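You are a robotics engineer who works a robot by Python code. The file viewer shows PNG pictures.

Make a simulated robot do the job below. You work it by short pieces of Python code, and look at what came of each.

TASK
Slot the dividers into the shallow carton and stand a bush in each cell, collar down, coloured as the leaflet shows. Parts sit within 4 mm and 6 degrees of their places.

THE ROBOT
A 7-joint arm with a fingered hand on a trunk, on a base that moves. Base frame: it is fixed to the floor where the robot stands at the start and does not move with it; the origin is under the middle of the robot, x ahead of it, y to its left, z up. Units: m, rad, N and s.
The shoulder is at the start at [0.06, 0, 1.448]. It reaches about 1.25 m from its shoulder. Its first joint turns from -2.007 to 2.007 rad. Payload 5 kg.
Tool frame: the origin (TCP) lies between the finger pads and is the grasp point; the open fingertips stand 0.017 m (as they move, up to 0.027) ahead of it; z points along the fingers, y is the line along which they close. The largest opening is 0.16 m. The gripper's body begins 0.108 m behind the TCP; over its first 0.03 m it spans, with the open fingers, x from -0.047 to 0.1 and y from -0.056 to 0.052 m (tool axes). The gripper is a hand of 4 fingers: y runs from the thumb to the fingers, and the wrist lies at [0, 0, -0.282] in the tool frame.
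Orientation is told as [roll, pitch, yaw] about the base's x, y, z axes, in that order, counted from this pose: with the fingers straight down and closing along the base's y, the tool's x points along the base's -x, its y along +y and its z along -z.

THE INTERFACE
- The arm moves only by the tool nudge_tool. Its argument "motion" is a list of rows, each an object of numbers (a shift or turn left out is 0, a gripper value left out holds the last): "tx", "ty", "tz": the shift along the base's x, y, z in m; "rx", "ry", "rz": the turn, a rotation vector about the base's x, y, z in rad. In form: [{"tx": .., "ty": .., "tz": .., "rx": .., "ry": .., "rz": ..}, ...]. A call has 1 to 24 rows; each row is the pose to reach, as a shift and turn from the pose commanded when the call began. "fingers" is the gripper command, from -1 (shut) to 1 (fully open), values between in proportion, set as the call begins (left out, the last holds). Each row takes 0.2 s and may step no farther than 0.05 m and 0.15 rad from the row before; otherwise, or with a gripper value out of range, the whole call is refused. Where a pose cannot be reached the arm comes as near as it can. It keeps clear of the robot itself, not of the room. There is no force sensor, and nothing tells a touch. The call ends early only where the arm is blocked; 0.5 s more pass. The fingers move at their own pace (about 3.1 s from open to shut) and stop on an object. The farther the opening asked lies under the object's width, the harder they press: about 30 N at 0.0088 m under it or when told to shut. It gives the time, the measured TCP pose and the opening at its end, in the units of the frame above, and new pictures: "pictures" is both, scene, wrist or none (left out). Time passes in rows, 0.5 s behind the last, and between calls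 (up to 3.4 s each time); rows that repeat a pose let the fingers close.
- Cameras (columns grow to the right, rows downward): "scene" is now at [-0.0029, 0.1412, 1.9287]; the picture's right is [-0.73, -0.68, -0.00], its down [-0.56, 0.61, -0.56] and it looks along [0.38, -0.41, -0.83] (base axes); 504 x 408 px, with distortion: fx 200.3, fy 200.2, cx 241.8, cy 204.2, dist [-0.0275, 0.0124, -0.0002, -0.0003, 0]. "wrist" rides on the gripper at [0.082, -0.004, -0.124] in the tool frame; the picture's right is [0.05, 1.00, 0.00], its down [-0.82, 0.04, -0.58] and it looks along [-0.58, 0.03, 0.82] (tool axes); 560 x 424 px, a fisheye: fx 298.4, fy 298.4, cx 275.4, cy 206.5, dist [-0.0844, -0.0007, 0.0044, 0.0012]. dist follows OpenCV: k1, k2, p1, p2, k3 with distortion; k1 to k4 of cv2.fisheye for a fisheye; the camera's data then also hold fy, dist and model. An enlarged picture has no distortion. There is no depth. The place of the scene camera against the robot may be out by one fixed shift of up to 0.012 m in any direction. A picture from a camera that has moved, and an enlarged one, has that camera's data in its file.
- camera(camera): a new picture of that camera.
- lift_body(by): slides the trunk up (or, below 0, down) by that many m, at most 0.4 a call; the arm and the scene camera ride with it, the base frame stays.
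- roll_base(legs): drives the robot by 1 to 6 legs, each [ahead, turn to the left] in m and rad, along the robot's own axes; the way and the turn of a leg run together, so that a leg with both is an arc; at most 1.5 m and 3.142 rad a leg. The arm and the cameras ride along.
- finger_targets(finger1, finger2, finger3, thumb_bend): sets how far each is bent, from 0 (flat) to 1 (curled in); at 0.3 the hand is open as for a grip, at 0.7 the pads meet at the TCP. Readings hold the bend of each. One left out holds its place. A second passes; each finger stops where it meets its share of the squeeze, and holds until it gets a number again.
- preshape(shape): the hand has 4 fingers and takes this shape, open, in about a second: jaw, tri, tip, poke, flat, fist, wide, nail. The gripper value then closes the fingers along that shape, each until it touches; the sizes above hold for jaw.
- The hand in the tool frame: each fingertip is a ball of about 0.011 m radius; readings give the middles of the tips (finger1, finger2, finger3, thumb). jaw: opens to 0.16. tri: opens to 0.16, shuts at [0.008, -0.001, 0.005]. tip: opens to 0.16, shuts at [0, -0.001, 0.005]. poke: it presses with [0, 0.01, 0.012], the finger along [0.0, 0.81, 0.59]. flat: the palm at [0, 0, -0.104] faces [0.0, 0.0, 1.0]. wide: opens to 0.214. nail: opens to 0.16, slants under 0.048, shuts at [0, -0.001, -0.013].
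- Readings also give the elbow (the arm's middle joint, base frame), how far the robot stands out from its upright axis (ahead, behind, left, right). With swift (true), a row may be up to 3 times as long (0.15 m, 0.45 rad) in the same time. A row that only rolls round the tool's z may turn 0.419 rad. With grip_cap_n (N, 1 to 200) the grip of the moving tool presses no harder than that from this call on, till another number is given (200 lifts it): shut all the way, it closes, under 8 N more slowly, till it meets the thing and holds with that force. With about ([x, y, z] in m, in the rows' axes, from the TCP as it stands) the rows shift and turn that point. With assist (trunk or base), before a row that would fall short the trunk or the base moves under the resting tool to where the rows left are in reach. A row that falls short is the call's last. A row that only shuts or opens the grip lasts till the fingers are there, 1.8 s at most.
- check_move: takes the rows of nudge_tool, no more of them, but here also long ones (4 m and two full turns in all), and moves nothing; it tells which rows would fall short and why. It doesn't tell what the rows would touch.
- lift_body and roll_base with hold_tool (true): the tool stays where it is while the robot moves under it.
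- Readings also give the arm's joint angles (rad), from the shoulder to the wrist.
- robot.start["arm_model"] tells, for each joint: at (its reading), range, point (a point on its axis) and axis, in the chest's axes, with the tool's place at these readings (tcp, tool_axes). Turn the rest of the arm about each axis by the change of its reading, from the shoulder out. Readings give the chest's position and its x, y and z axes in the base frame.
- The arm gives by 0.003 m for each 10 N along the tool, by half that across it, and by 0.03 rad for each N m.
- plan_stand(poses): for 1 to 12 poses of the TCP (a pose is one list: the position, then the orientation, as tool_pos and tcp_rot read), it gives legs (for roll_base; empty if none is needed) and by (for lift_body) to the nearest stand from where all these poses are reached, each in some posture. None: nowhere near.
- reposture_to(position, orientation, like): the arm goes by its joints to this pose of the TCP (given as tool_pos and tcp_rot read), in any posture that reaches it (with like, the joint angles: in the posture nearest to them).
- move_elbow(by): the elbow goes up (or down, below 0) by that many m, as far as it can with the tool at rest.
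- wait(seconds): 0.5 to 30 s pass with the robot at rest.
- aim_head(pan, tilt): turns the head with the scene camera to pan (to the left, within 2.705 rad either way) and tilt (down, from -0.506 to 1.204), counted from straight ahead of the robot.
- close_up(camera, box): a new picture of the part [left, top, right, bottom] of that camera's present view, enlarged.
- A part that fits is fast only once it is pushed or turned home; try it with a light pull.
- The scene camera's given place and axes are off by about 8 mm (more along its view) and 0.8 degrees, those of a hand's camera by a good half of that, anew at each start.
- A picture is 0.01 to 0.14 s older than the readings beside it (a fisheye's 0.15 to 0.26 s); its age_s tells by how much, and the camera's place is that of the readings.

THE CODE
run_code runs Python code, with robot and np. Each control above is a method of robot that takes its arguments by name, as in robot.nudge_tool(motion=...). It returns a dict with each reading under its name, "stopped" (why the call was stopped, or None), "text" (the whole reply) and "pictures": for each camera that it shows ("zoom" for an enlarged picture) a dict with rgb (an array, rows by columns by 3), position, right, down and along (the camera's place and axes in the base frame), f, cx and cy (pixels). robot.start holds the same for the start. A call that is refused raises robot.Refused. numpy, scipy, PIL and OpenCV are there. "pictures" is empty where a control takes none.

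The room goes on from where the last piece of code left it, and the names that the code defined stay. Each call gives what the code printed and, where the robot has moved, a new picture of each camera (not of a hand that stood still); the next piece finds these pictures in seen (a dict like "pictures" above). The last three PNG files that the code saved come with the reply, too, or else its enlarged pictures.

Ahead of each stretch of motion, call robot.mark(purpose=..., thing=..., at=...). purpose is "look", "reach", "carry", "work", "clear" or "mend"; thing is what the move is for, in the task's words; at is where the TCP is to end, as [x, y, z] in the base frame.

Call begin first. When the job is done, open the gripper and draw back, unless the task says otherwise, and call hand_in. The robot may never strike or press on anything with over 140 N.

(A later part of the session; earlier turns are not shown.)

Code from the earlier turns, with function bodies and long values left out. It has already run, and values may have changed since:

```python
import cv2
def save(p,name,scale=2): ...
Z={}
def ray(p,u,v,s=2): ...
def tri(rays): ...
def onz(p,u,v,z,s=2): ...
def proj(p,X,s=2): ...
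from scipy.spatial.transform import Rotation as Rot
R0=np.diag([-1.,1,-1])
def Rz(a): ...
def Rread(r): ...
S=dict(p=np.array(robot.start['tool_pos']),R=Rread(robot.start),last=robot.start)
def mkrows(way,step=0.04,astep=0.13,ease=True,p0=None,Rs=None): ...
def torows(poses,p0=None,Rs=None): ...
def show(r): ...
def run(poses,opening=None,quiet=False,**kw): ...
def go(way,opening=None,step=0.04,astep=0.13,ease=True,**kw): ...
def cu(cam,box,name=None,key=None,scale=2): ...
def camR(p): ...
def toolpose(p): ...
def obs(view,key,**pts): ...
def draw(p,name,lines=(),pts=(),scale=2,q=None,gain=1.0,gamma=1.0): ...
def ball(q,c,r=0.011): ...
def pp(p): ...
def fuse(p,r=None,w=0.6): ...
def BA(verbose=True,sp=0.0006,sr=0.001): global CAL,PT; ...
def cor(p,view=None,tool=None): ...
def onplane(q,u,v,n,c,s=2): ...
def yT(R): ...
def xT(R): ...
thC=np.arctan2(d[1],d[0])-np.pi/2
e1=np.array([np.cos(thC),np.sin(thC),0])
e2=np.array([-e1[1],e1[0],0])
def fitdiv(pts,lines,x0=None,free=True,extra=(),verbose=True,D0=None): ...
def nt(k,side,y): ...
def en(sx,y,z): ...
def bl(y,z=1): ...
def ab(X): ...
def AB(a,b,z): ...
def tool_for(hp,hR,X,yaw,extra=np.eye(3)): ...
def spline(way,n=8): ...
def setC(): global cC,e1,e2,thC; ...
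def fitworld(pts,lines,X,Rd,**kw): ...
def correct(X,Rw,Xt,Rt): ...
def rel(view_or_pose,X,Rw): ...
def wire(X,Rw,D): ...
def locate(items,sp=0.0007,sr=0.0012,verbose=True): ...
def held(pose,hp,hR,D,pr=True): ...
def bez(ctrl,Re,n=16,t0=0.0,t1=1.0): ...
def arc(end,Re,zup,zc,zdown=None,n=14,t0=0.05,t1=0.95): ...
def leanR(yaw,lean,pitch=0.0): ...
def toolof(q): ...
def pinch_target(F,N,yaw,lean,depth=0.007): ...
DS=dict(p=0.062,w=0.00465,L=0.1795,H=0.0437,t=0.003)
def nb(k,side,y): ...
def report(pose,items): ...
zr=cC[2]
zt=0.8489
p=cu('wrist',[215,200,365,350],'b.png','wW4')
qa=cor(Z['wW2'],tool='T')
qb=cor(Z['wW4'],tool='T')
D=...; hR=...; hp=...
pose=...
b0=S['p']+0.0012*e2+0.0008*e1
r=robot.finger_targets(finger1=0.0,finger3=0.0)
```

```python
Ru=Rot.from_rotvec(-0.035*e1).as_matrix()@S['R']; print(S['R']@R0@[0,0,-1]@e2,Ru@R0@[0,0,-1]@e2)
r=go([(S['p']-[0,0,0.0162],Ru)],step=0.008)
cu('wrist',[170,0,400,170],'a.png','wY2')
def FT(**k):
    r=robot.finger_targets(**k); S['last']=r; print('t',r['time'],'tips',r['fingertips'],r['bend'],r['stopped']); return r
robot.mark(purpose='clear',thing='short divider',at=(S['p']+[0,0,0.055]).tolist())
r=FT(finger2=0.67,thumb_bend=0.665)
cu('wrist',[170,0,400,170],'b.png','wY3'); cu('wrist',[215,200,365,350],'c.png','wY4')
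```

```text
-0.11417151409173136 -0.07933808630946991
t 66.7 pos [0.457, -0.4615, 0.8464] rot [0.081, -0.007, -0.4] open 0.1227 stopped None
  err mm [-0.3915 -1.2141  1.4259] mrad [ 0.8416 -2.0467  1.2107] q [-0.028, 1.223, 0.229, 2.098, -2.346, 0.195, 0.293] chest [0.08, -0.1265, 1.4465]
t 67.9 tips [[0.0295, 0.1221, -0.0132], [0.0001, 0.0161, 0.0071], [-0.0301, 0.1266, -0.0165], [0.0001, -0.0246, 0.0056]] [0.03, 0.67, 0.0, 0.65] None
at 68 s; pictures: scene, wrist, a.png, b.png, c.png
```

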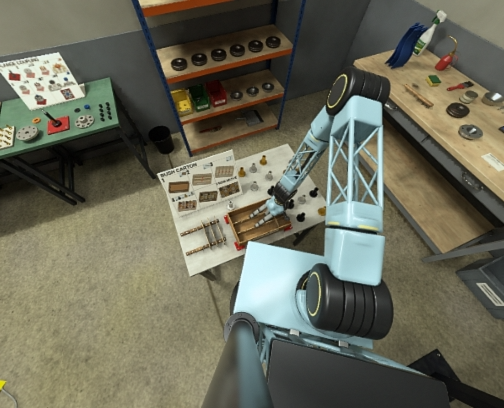

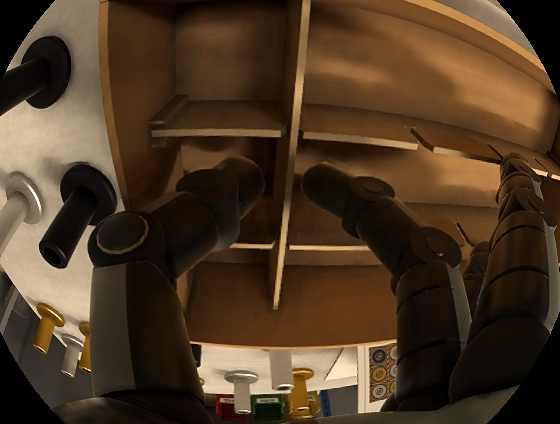

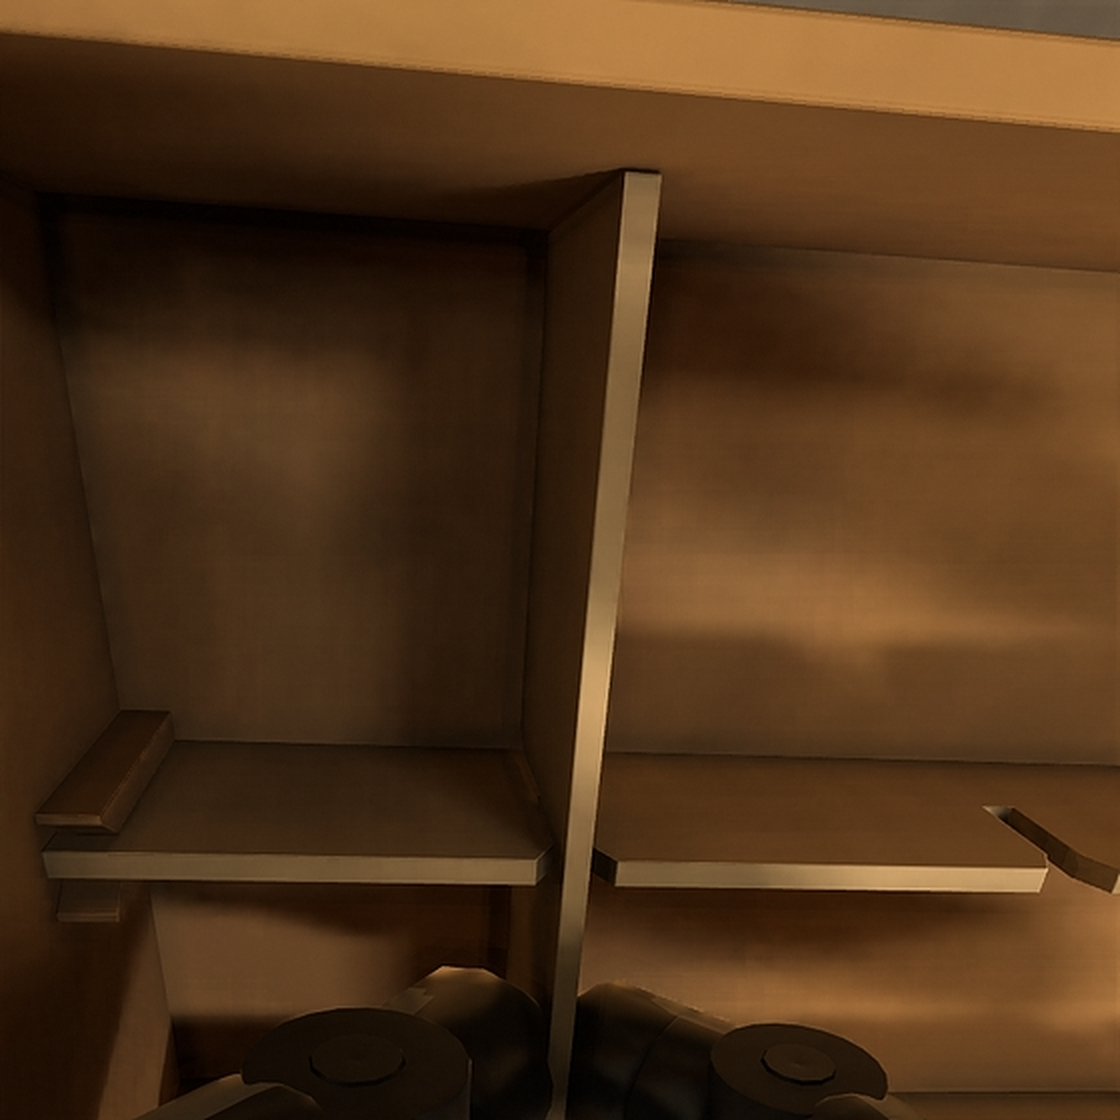

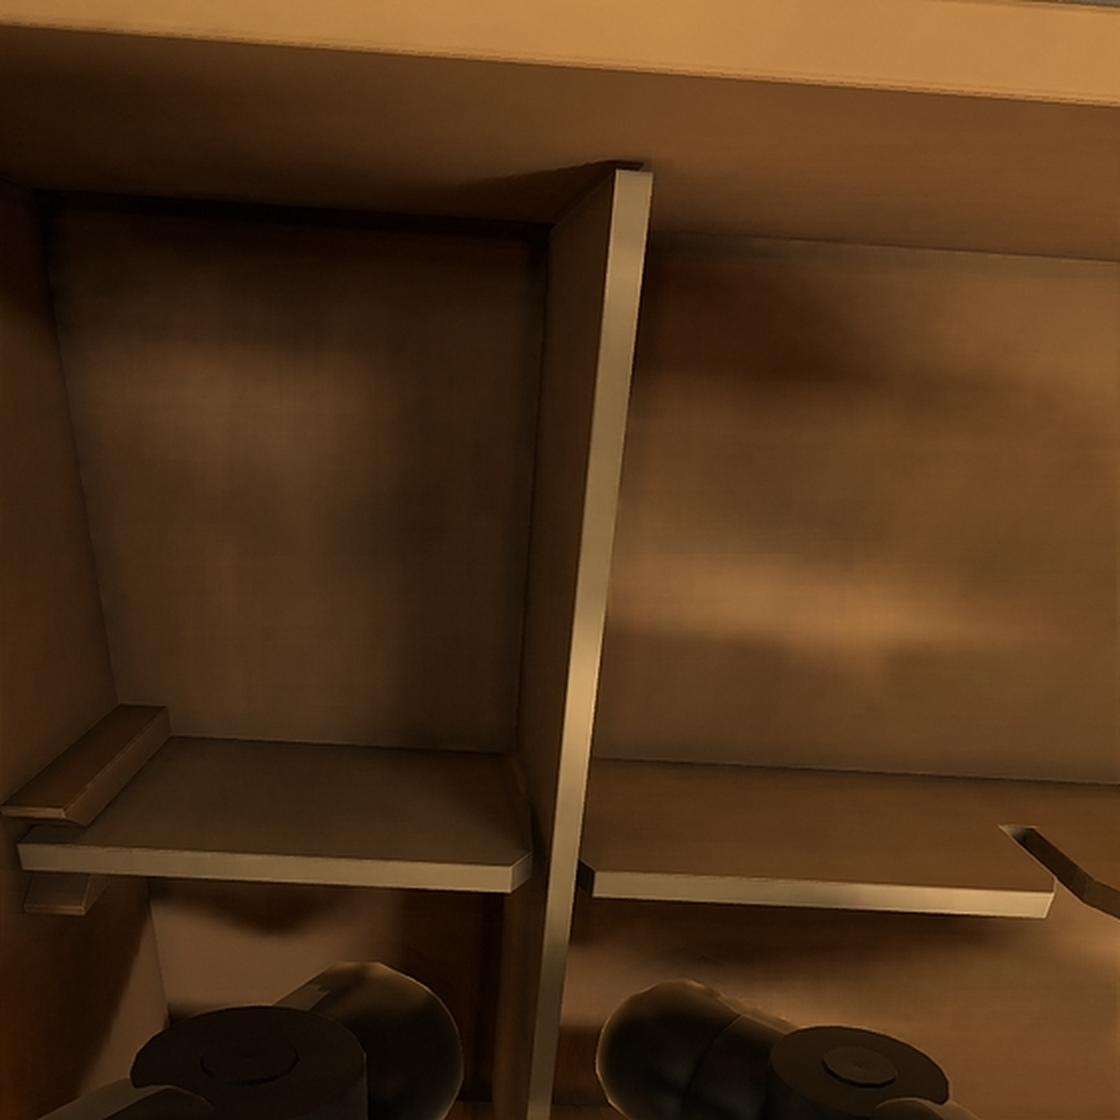

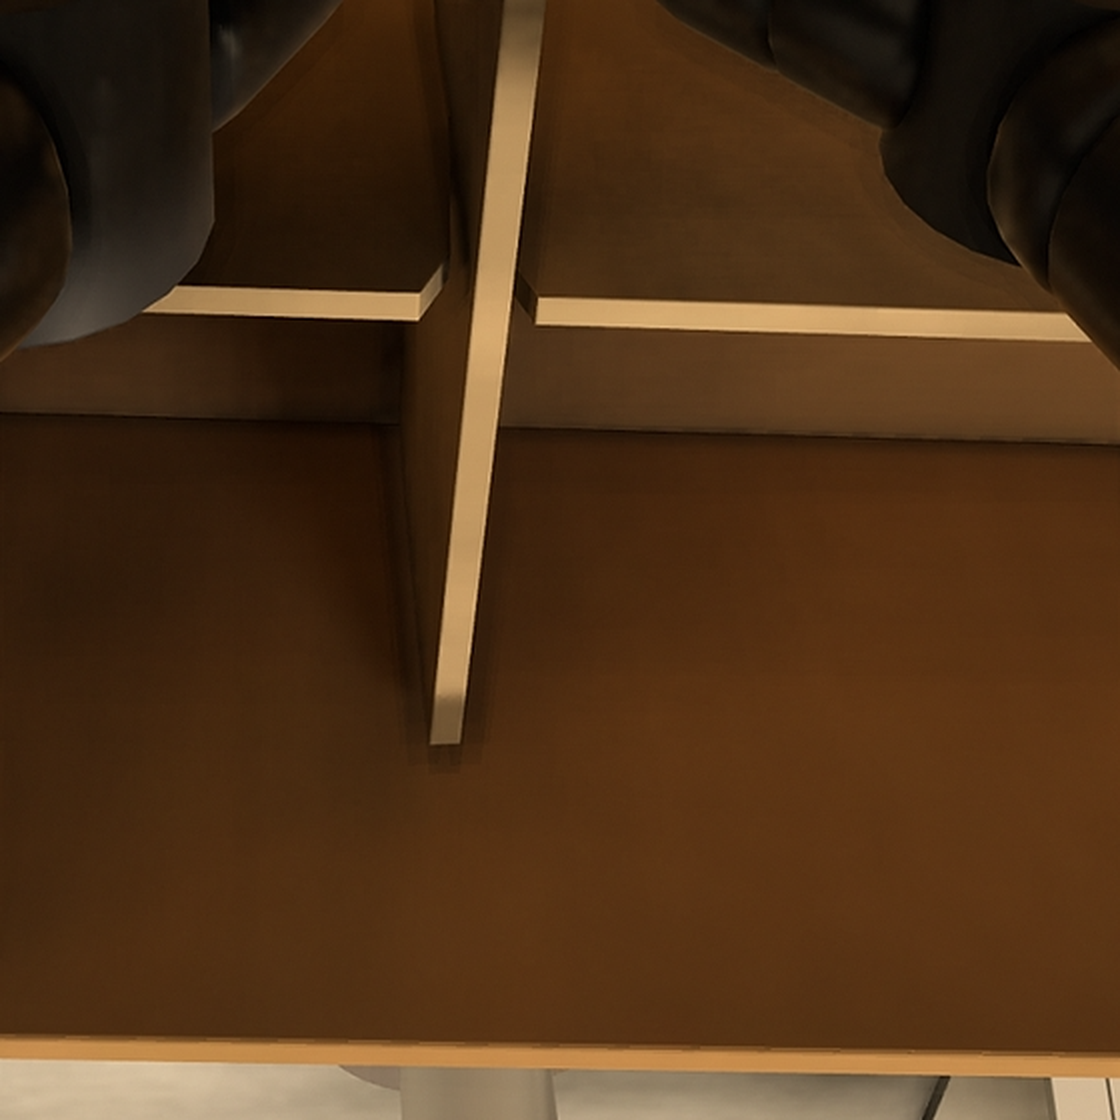

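```python
cu('scene',[214,180,298,250],'c.png','sY'); print(S['last']['text'])
```

```text
time: 67.9
tool_pos: [0.4585, -0.4604, 0.8484]
tcp_rot: [0.072, -0.008, -0.398]
opening: 0.1363
shape: fingers
bend: [0.03, 0.67, 0.0, 0.65]
fingertips: [[0.0295, 0.1221, -0.0132], [0.0001, 0.0161, 0.0071], [-0.0301, 0.1266, -0.0165], [0.0001, -0.0246, 0.0056]]
joint angles: [-0.035, 1.22, 0.229, 2.101, -2.34, 0.206, 0.297]
elbow: [0.396, -0.5696, 1.5788]
trunk travel left (down, up): [-0.802, 0.188]
robot x, y, heading: [0.0812, -0.124, -1.001]
stands out: [0.624, 0.31, 0.35, 0.35]
chest position: [0.0797, -0.1264, 1.4466]
chest axes: [[0.538, -0.843, 0.0002], [0.843, 0.538, -0.0002], [0.0001, 0.0003, 1.0]]
head pan, tilt: [0.222, 1.131]
at 68 s; pictures: c.png
```

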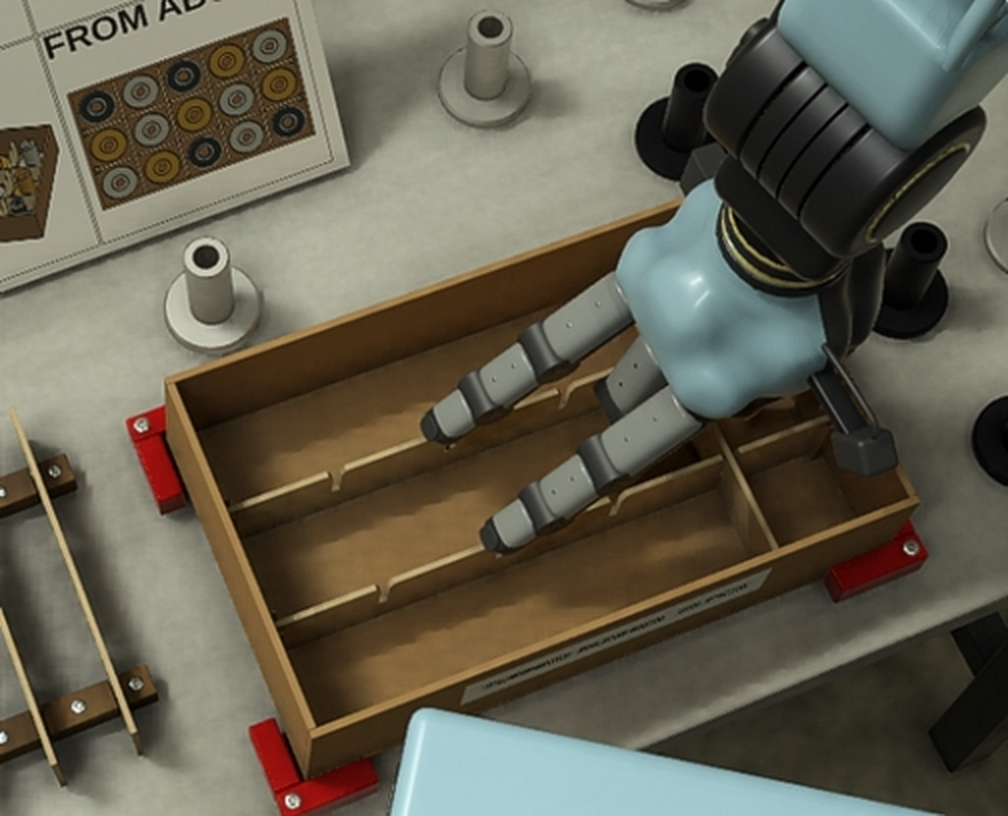

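```python
robot.mark(purpose='mend',thing='carton',at=(S['p']+0.006*e2+[0,0,0.05]).tolist())
b0=S['p'].copy(); R_=S['R']
r=run([(b0+0.0015*e2+[0,0,0.001],R_),(b0+0.003*e2+[0,0,0.002],R_),(b0+0.0045*e2+[0,0,0.004],R_),(b0+0.006*e2+[0,0,0.007],R_),(b0+0.006*e2+[0,0,0.015],R_),(b0+0.006*e2+[0,0,0.035],R_),(b0+0.006*e2+[0,0,0.055],R_)])
print(r['fingertips'],r['bend'])
cu('scene',[214,180,298,250],'c.png','sZ'); cu('wrist',[130,0,450,300],'a.png','wZ')
```

```text
t 70.0 pos [0.4605, -0.4538, 0.9022] rot [0.083, -0.009, -0.403] open 0.1433 stopped None
  err mm [0.7707 0.9601 2.2259] mrad [ 1.8962 -4.6711 -1.7733] q [-0.063, 1.1, 0.218, 2.18, -2.281, 0.152, 0.281] chest [0.0799, -0.1269, 1.4465]
[[0.0298, 0.1262, -0.0161], [-0.0005, 0.0173, 0.006], [-0.0301, 0.1266, -0.0165], [0.0004, -0.0266, 0.0093]] [0.0, 0.67, 0.0, 0.68]
at 70 s; pictures: scene, wrist, c.png, a.png
```

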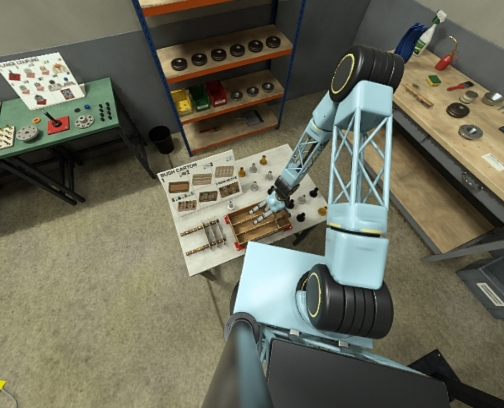

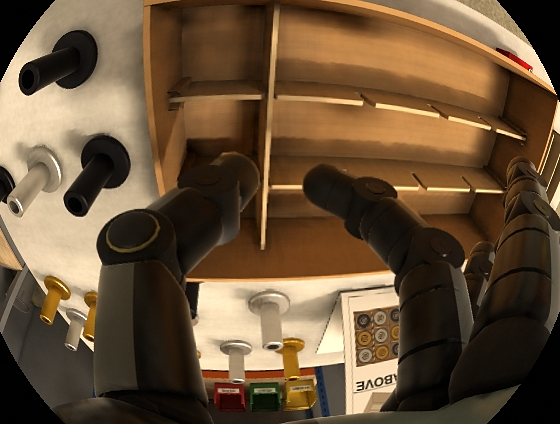

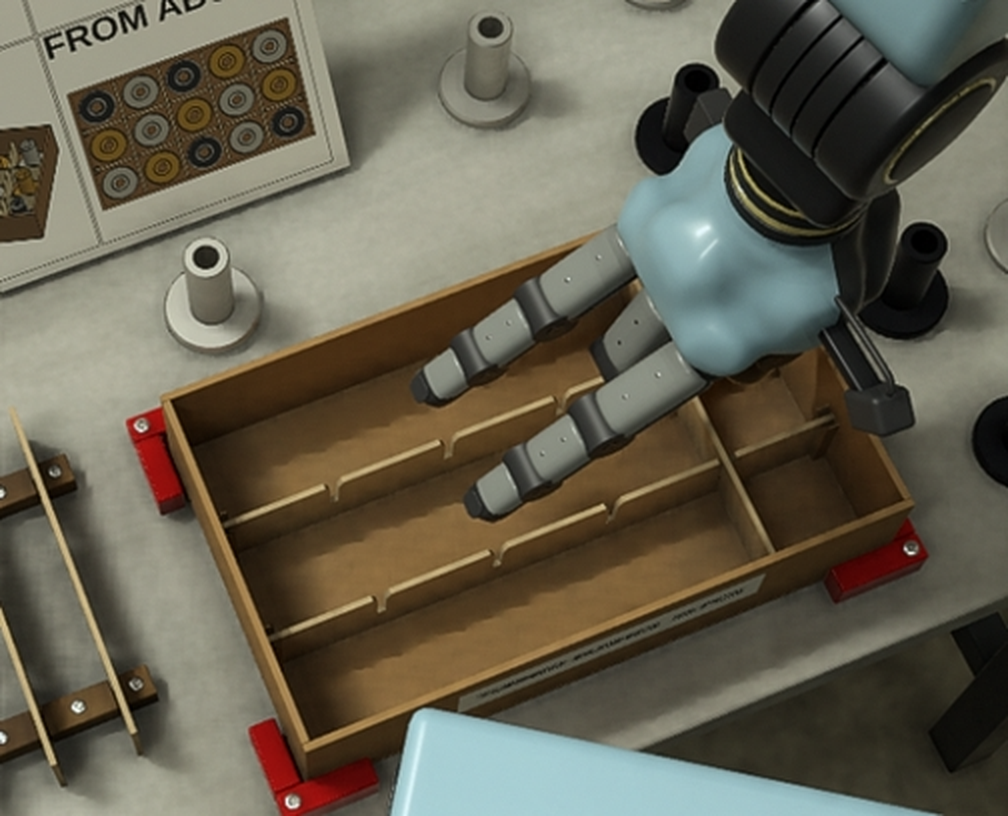

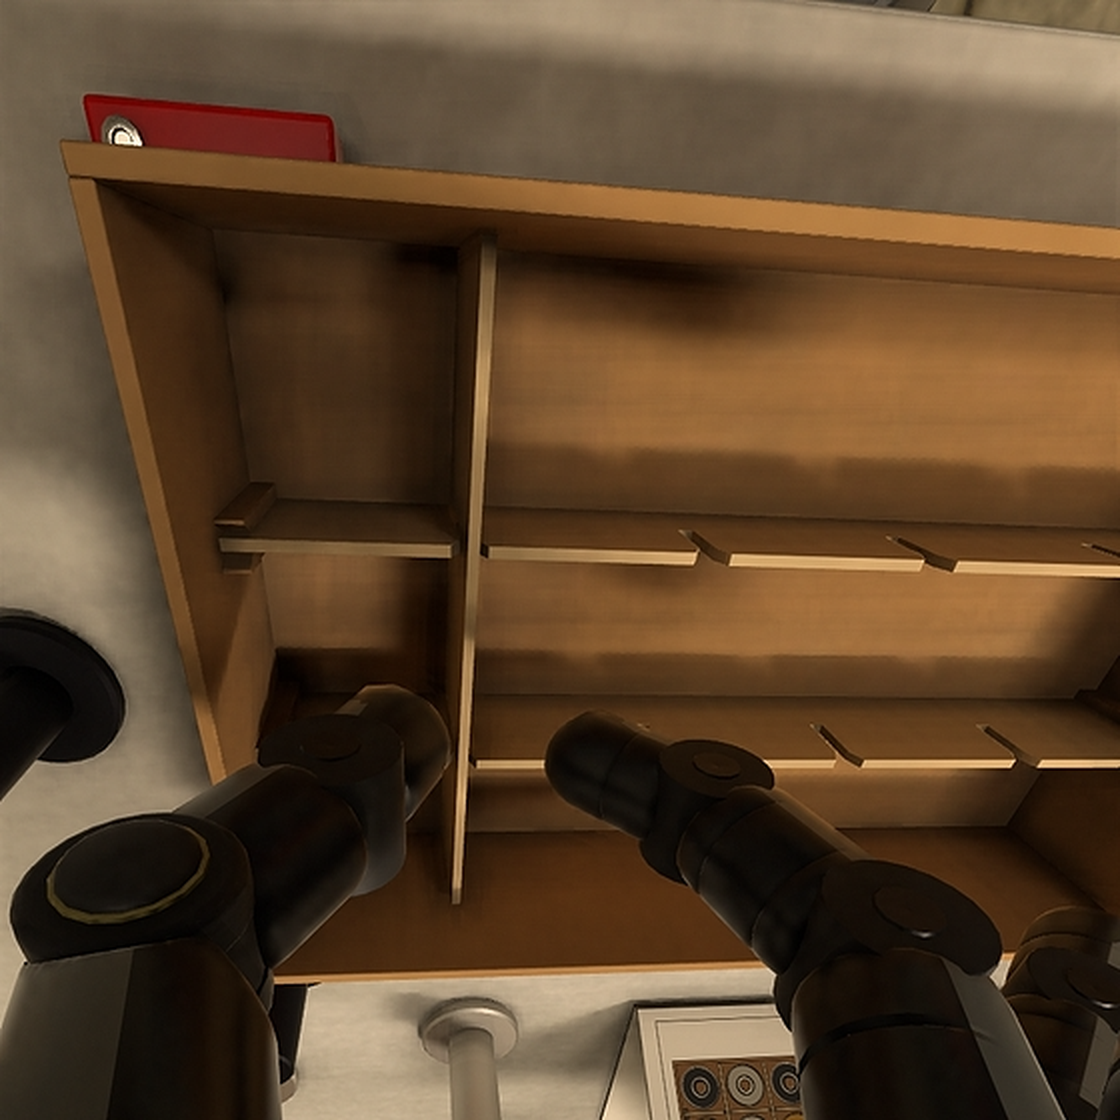

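```python
qT=cor(Z['wZ'],tool='T'); print('thumb (fingers mode) DIP',onplane(qT,330,746,[1,0,0],0.0145),'PIP',onplane(qT,132,868,[1,0,0],0.0175))
c=(PT['s2F']+PT['s2N'])/2
robot.mark(purpose='reach',thing='short divider',at=[float(c[0]),float(c[1]),0.843])
gp,gR=pinch_target(PT['s2F'],PT['s2N'],thC,np.radians(5))
r=go(arc(gp+[0,0,0.03],gR,0.905,0.945,0.885),opening=0.014,step=0.04); print(r['shape'],r['fingertips'],r['bend'])
cu('wrist',[170,0,400,200],'a.png','w2a'); p=cu('wrist',[190,170,400,380],'b.png','w2b'); pp(p)
```

```text
thumb (fingers mode) DIP [ 0.0145 -0.0338 -0.0178] PIP [ 0.0175 -0.0514 -0.0544]
t 73.0 pos [0.653, -0.1092, 0.8729] rot [0.087, 0.002, -0.401] open 0.0139 stopped None
  err mm [-0.0401  1.4207 -0.1557] mrad [0.5375 1.9448 2.2334] q [-0.778, 1.196, 0.339, 1.958, -1.639, 0.23, 0.368] chest [0.0798, -0.1265, 1.4463]
tip [[0.0298, 0.1249, -0.0151], [-0.0005, 0.0173, 0.006], [-0.0296, 0.1253, -0.0149], [-0.0001, -0.0196, 0.0039]] [0.01, 0.67, 0.01, 0.67]
cam-derived [ 0.6533 -0.1102  0.8735] [ 0.0863  0.0018 -0.4014] err mm [0.2682 0.4356 0.3961] mrad [-0.1887  2.0414  1.8656]
at 73 s; pictures: scene, wrist, a.png, b.png
```

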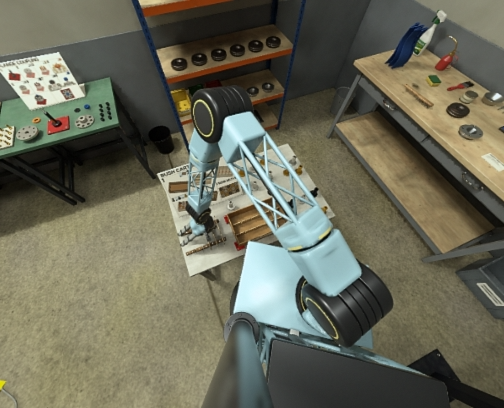

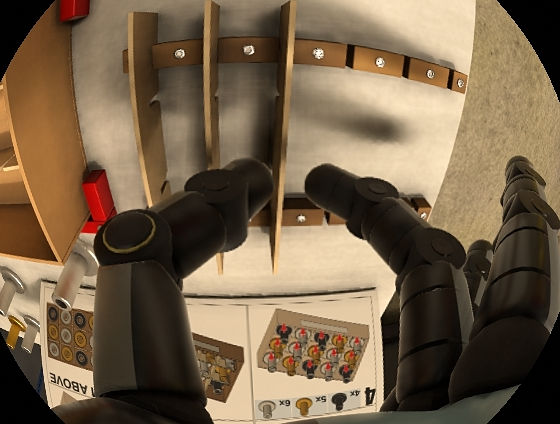

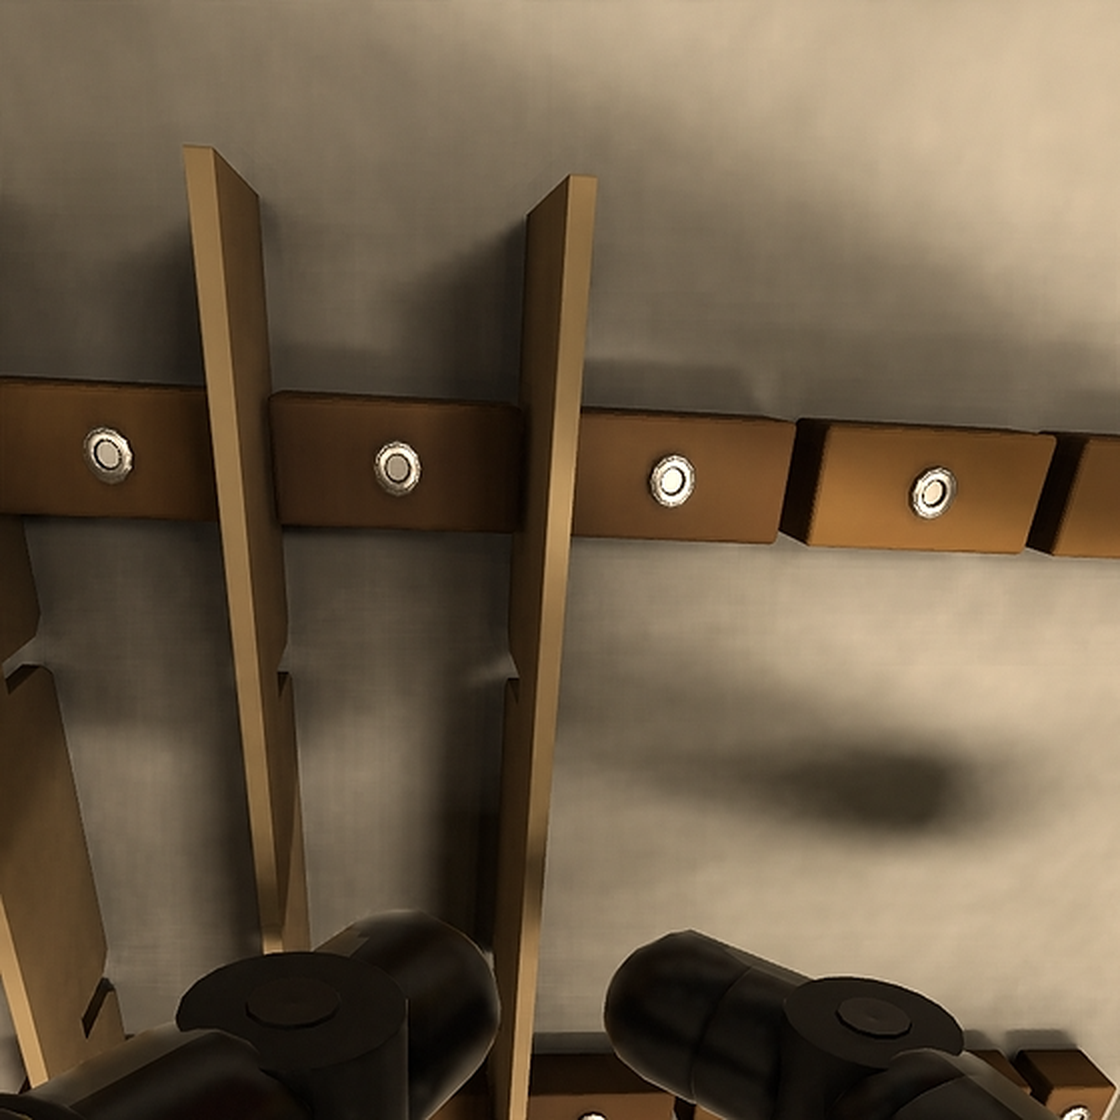

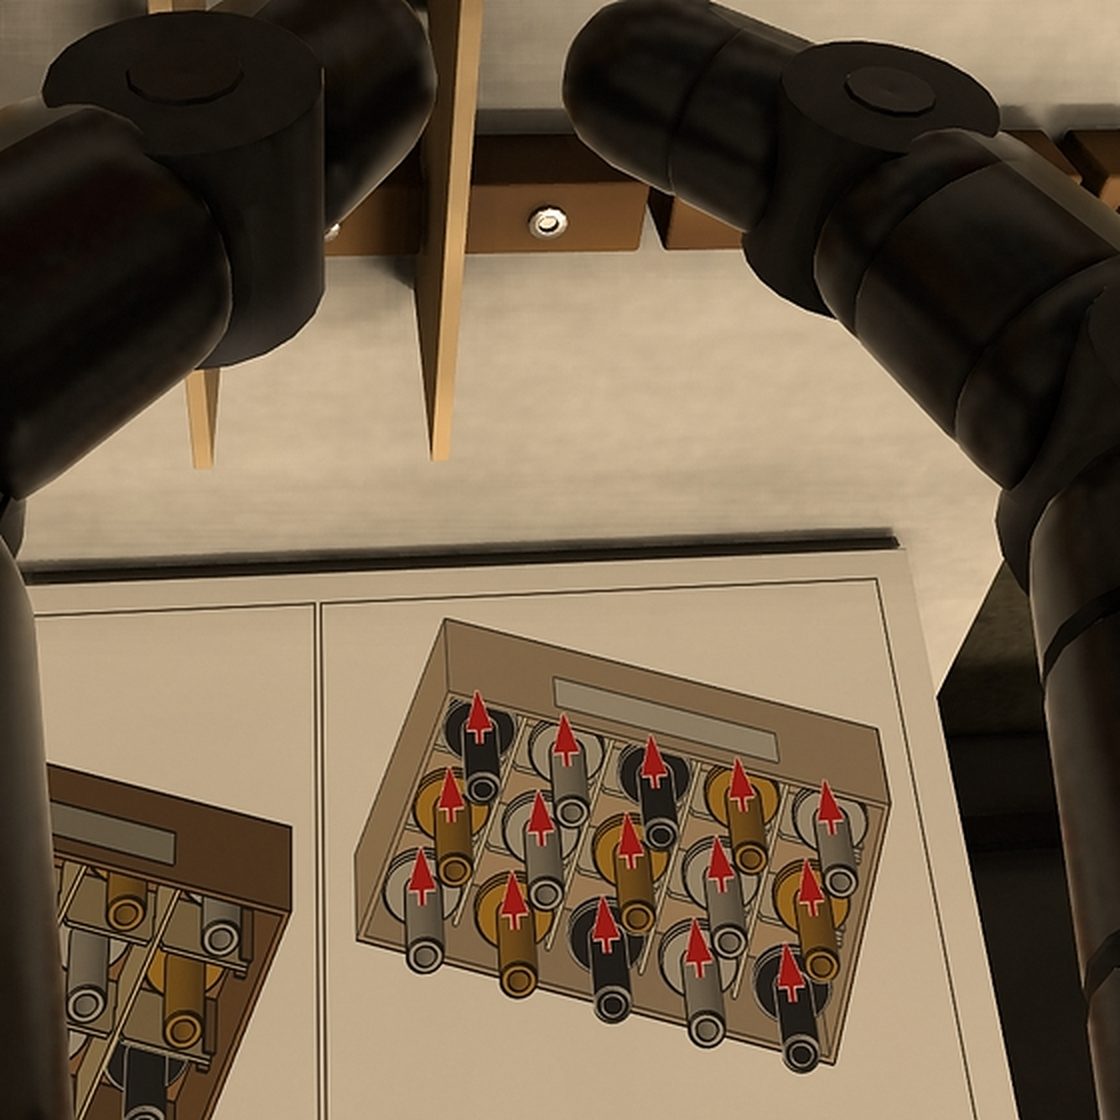

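```python
pose=locate([(Z['w2a'],PT['s2N'],583,176),(Z['w2a'],PT['s3N'],198,146),(Z['w2b'],PT['s2F'],440,461),(Z['w2b'],PT['s3F'],203,468)])
print(ab(pose[0]),ab(gp))
tp,tR=correct(pose[0],pose[1],gp,gR)
r=go([(tp,tR)],step=0.02)
r=run([(S['p'],S['R'])],opening=0.0); print(r['fingertips'],r['bend'])
r=FT(finger1=0.0,finger3=0.0)
robot.mark(purpose='carry',thing='short divider',at=[float(x) for x in AB(0,-0.031,0.846)])
hp=np.array([-0.0006,0.0008,-0.004]); hR=Rot.from_rotvec(np.radians([6.1,0.2,-0.2])).as_matrix()
tp,tR=tool_for(hp,hR,AB(-0.002,-0.0325,zr+0.007+0.0438),thC)
r=go(arc(tp,tR,0.905,0.955),step=0.035); print(r['fingertips'],r['bend'])
cu('wrist',[170,0,400,170],'a.png','w2c'); p=cu('wrist',[215,200,365,350],'b.png','w2d'); pp(p)
```

```text
locate d [-1.0406 -1.1075 -0.9111  0.0602  0.523  -0.5438] max res 1.5820820136050915
[0.0391 0.3047 0.8722] [0.0399 0.3051 0.8431]
t 73.8 pos [0.6527, -0.1093, 0.8426] rot [0.087, 0.003, -0.401] open 0.0139 stopped None
  err mm [-1.2955  1.2411 -1.3042] mrad [1.2366 5.3709 3.7767] q [-0.78, 1.257, 0.332, 1.916, -1.726, 0.234, 0.438] chest [0.08, -0.1267, 1.4464]
t 74.9 pos [0.6528, -0.1093, 0.843] rot [0.089, 0.002, -0.401] open 0.0 stopped None
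  err mm [-1.1955  1.2411 -0.9042] mrad [2.6844 3.6668 3.7767] q [-0.778, 1.257, 0.333, 1.918, -1.73, 0.236, 0.442] chest [0.08, -0.1266, 1.4463]
[[0.0298, 0.1233, -0.0128], [0.0001, 0.0091, 0.0046], [-0.0298, 0.1226, -0.0128], [0.0, -0.011, 0.004]] [0.03, 0.71, 0.03, 0.7]
t 75.9 tips [[0.0298, 0.1264, -0.0169], [0.0001, 0.0091, 0.0046], [-0.0296, 0.1261, -0.0163], [0.0008, -0.0087, 0.0027]] [0.01, 0.71, 0.0, 0.71] None
t 79.0 pos [0.4822, -0.4051, 0.924] rot [0.107, 0.001, -0.409] open 0.1256 stopped None
  err mm [-0.0066  0.2196  0.0053] mrad [ 2.185   3.7392 -5.0953] q [-0.131, 1.059, 0.255, 2.225, -2.222, 0.152, 0.326] chest [0.0801, -0.1265, 1.4464]
[[0.0298, 0.1264, -0.0169], [0.0001, 0.0091, 0.0046], [-0.0296, 0.1261, -0.0163], [0.0008, -0.0087, 0.0027]] [0.01, 0.71, 0.0, 0.71]
cam-derived [ 0.4829 -0.4055  0.9238] [ 0.1062  0.0022 -0.4074] err mm [ 0.7208 -0.1737 -0.1589] mrad [ 1.9194  5.1471 -3.4605]
at 79 s; pictures: scene, wrist, a.png, b.png
```

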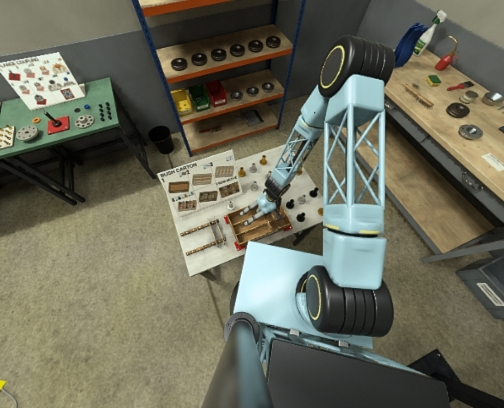

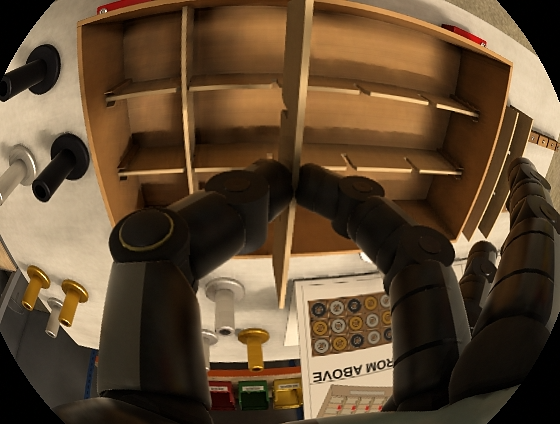

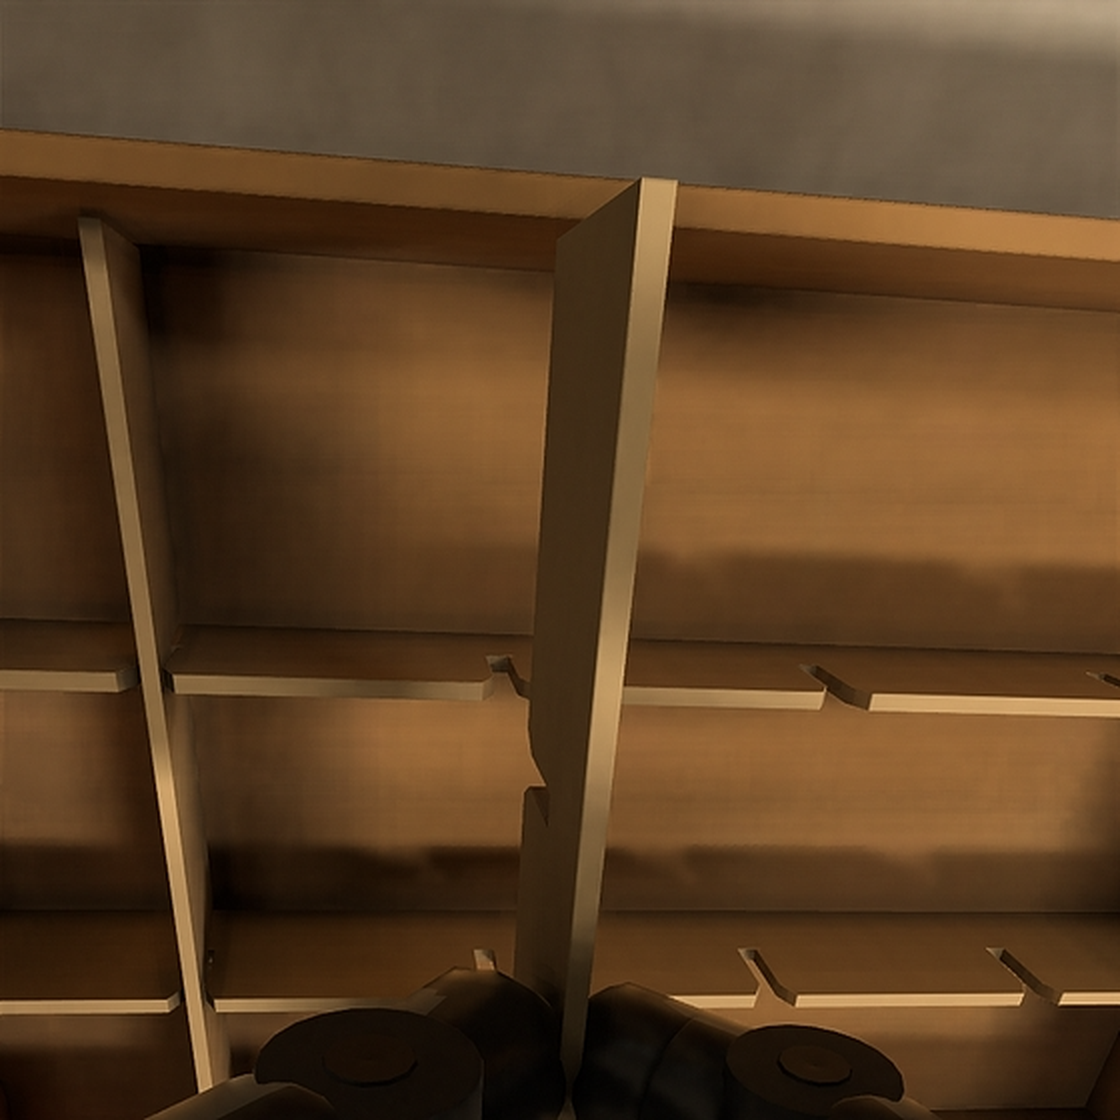

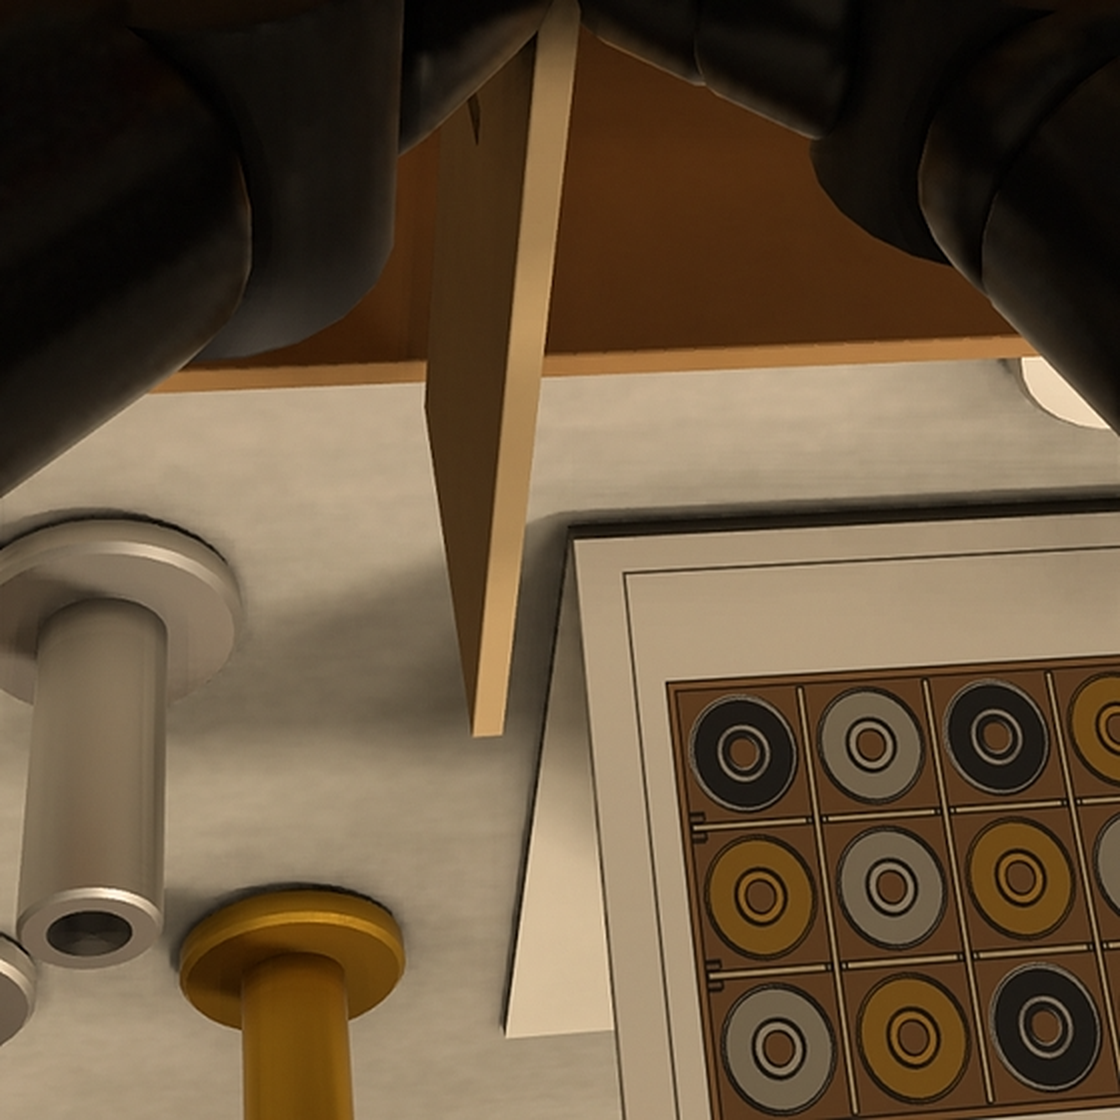

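```python
qa=cor(Z['w2c'],tool='T'); qb=cor(Z['w2d'],tool='T')
hp,hR,D=fitdiv([(qa,en(1,-1,0),641,178),(qa,en(1,1,0),677,180),(qa,en(1,-1,1),556,241),(qb,en(-1,-1,0),472,737),(qb,en(-1,1,0),503,735),(qb,en(-1,-1,1),425,405),(qa,nb(.5,-1,-1),525,793)],[(qa,bl(-1),532,650)],D0=DS,free=False)
pose=locate([(Z['w2d'],PT['E'],89,934)])
X,Rw=held(pose,hp,hR,D)
report(pose,[('near inner','w2c',500,213,zr),('near outer','w2c',500,168,zr),('far inner','w2d',380,362,zr),('far outer','w2d',380,384,zr),('near notch R1','w2c',483,691,zt),('near notch2a','w2c',821,702,zt),('near notch2b','w2c',871,704,zt),('far notch2a','w2c',755,1001,zt),('far notch2b','w2c',797,1000,zt)])
```

```text
pos mm [-1.1696  2.3204 -4.0092] rot deg [ 6.509   0.1023 -0.0961] sd [0.1552 0.084  0.3731] [0.1694 0.2591 0.0564] 
dims {'p': np.float64(0.062), 'w': np.float64(0.00465), 'L': np.float64(0.18), 'H': np.float64(0.04381), 't': np.float64(0.003)} rms 0.39428152829485813 max 1.2343412530900522
locate d [ 0.7474 -0.5223  1.6011 -0.7292 -1.0429  0.0002] max res 2.287217077720829
end 1 top [-0.0903 -0.0304  0.9299] bottom [-0.0904 -0.0308  0.8861]
end -1 top [ 0.0897 -0.0316  0.9296] bottom [ 0.0896 -0.0319  0.8858]
near inner [-0.0931 -0.038   0.8773]
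near outer [-0.0971 -0.0381  0.8773]
far inner [ 0.0906 -0.038   0.8773]
far outer [ 0.0944 -0.0379  0.8773]
near notch R1 [-0.0329 -0.0357  0.8489]
near notch2a [-0.032   0.0268  0.8489]
near notch2b [-0.0318  0.0365  0.8489]
far notch2a [0.0301 0.026  0.8489]
far notch2b [0.03   0.0356 0.8489]
at 79 s; pictures: none, as the robot has not moved
```

```python
def endpos(p,uv,half=22):
    u,v=[int(round(x/2)) for x in uv]; g=cv2.cvtColor(p['rgb'],cv2.COLOR_RGB2GRAY).astype(np.float32); return g,u,v
def shift_of(p0,p1,uv,half=9,search=25):
    g0,u,v=endpos(p0,uv); g1,_,_=endpos(p1,uv)
    e=lambda g: cv2.GaussianBlur(np.hypot(cv2.Sobel(np.log(g+10),cv2.CV_32F,1,0),cv2.Sobel(np.log(g+10),cv2.CV_32F,0,1)),(0,0),0.8)
    T=e(g0)[v-2*half:v+half//2,u-half-3:u+half+3]; W=e(g1)[v-2*half-search:v+half//2+search,u-half-3-search:u+half+3+search]
    m=cv2.matchTemplate(W,T,cv2.TM_CCOEFF_NORMED); iy,ix=np.unravel_index(m.argmax(),m.shape); return (ix-search)*2,(iy-search)*2,float(m.max())
b0=S['p']-0.0006*e1+0.0004*e2
r=go([(b0-[0,0,0.004],S['R']),(b0-[0,0,0.016],S['R'])],step=0.007,ease=False)
p=cu('wrist',[215,200,365,350],'b.png','w2e'); sh=shift_of(Z['w2d'],p,(487,736)); print(sh)
if abs(sh[1])<8 and sh[2]>0.6:
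    r=go([(S['p']-[0,0,0.9298-0.016-0.849-0.0003],S['R'])],step=0.011)
    cu('wrist',[170,0,400,170],'a.png','w2f'); p=cu('wrist',[215,200,365,350],'b.png','w2g'); print(shift_of(Z['w2d'],p,(487,736)))
cu('scene',[214,180,298,250],'c.png','s2z')
```

```text
t 80.1 pos [0.4835, -0.4051, 0.9087] rot [0.108, -0.002, -0.407] open 0.1256 stopped None
  err mm [ 1.6901 -0.3826  0.7053] mrad [ 1.9168  0.5902 -3.0919] q [-0.11, 1.1, 0.274, 2.21, -2.239, 0.183, 0.323] chest [0.0796, -0.1267, 1.4465]
(np.int64(0), np.int64(0), 0.9562103748321533)
t 82.0 pos [0.4801, -0.4044, 0.8443] rot [0.105, -0.001, -0.404] open 0.1255 stopped None
  err mm [-1.7099  0.3174  0.8053] mrad [-0.4495  2.6918 -0.0991] q [-0.07, 1.251, 0.298, 2.121, -2.311, 0.255, 0.337] chest [0.0803, -0.1262, 1.4499]
(np.int64(2), np.int64(2), 0.8663405179977417)
at 82 s; pictures: scene, wrist, a.png, b.png, c.png
```

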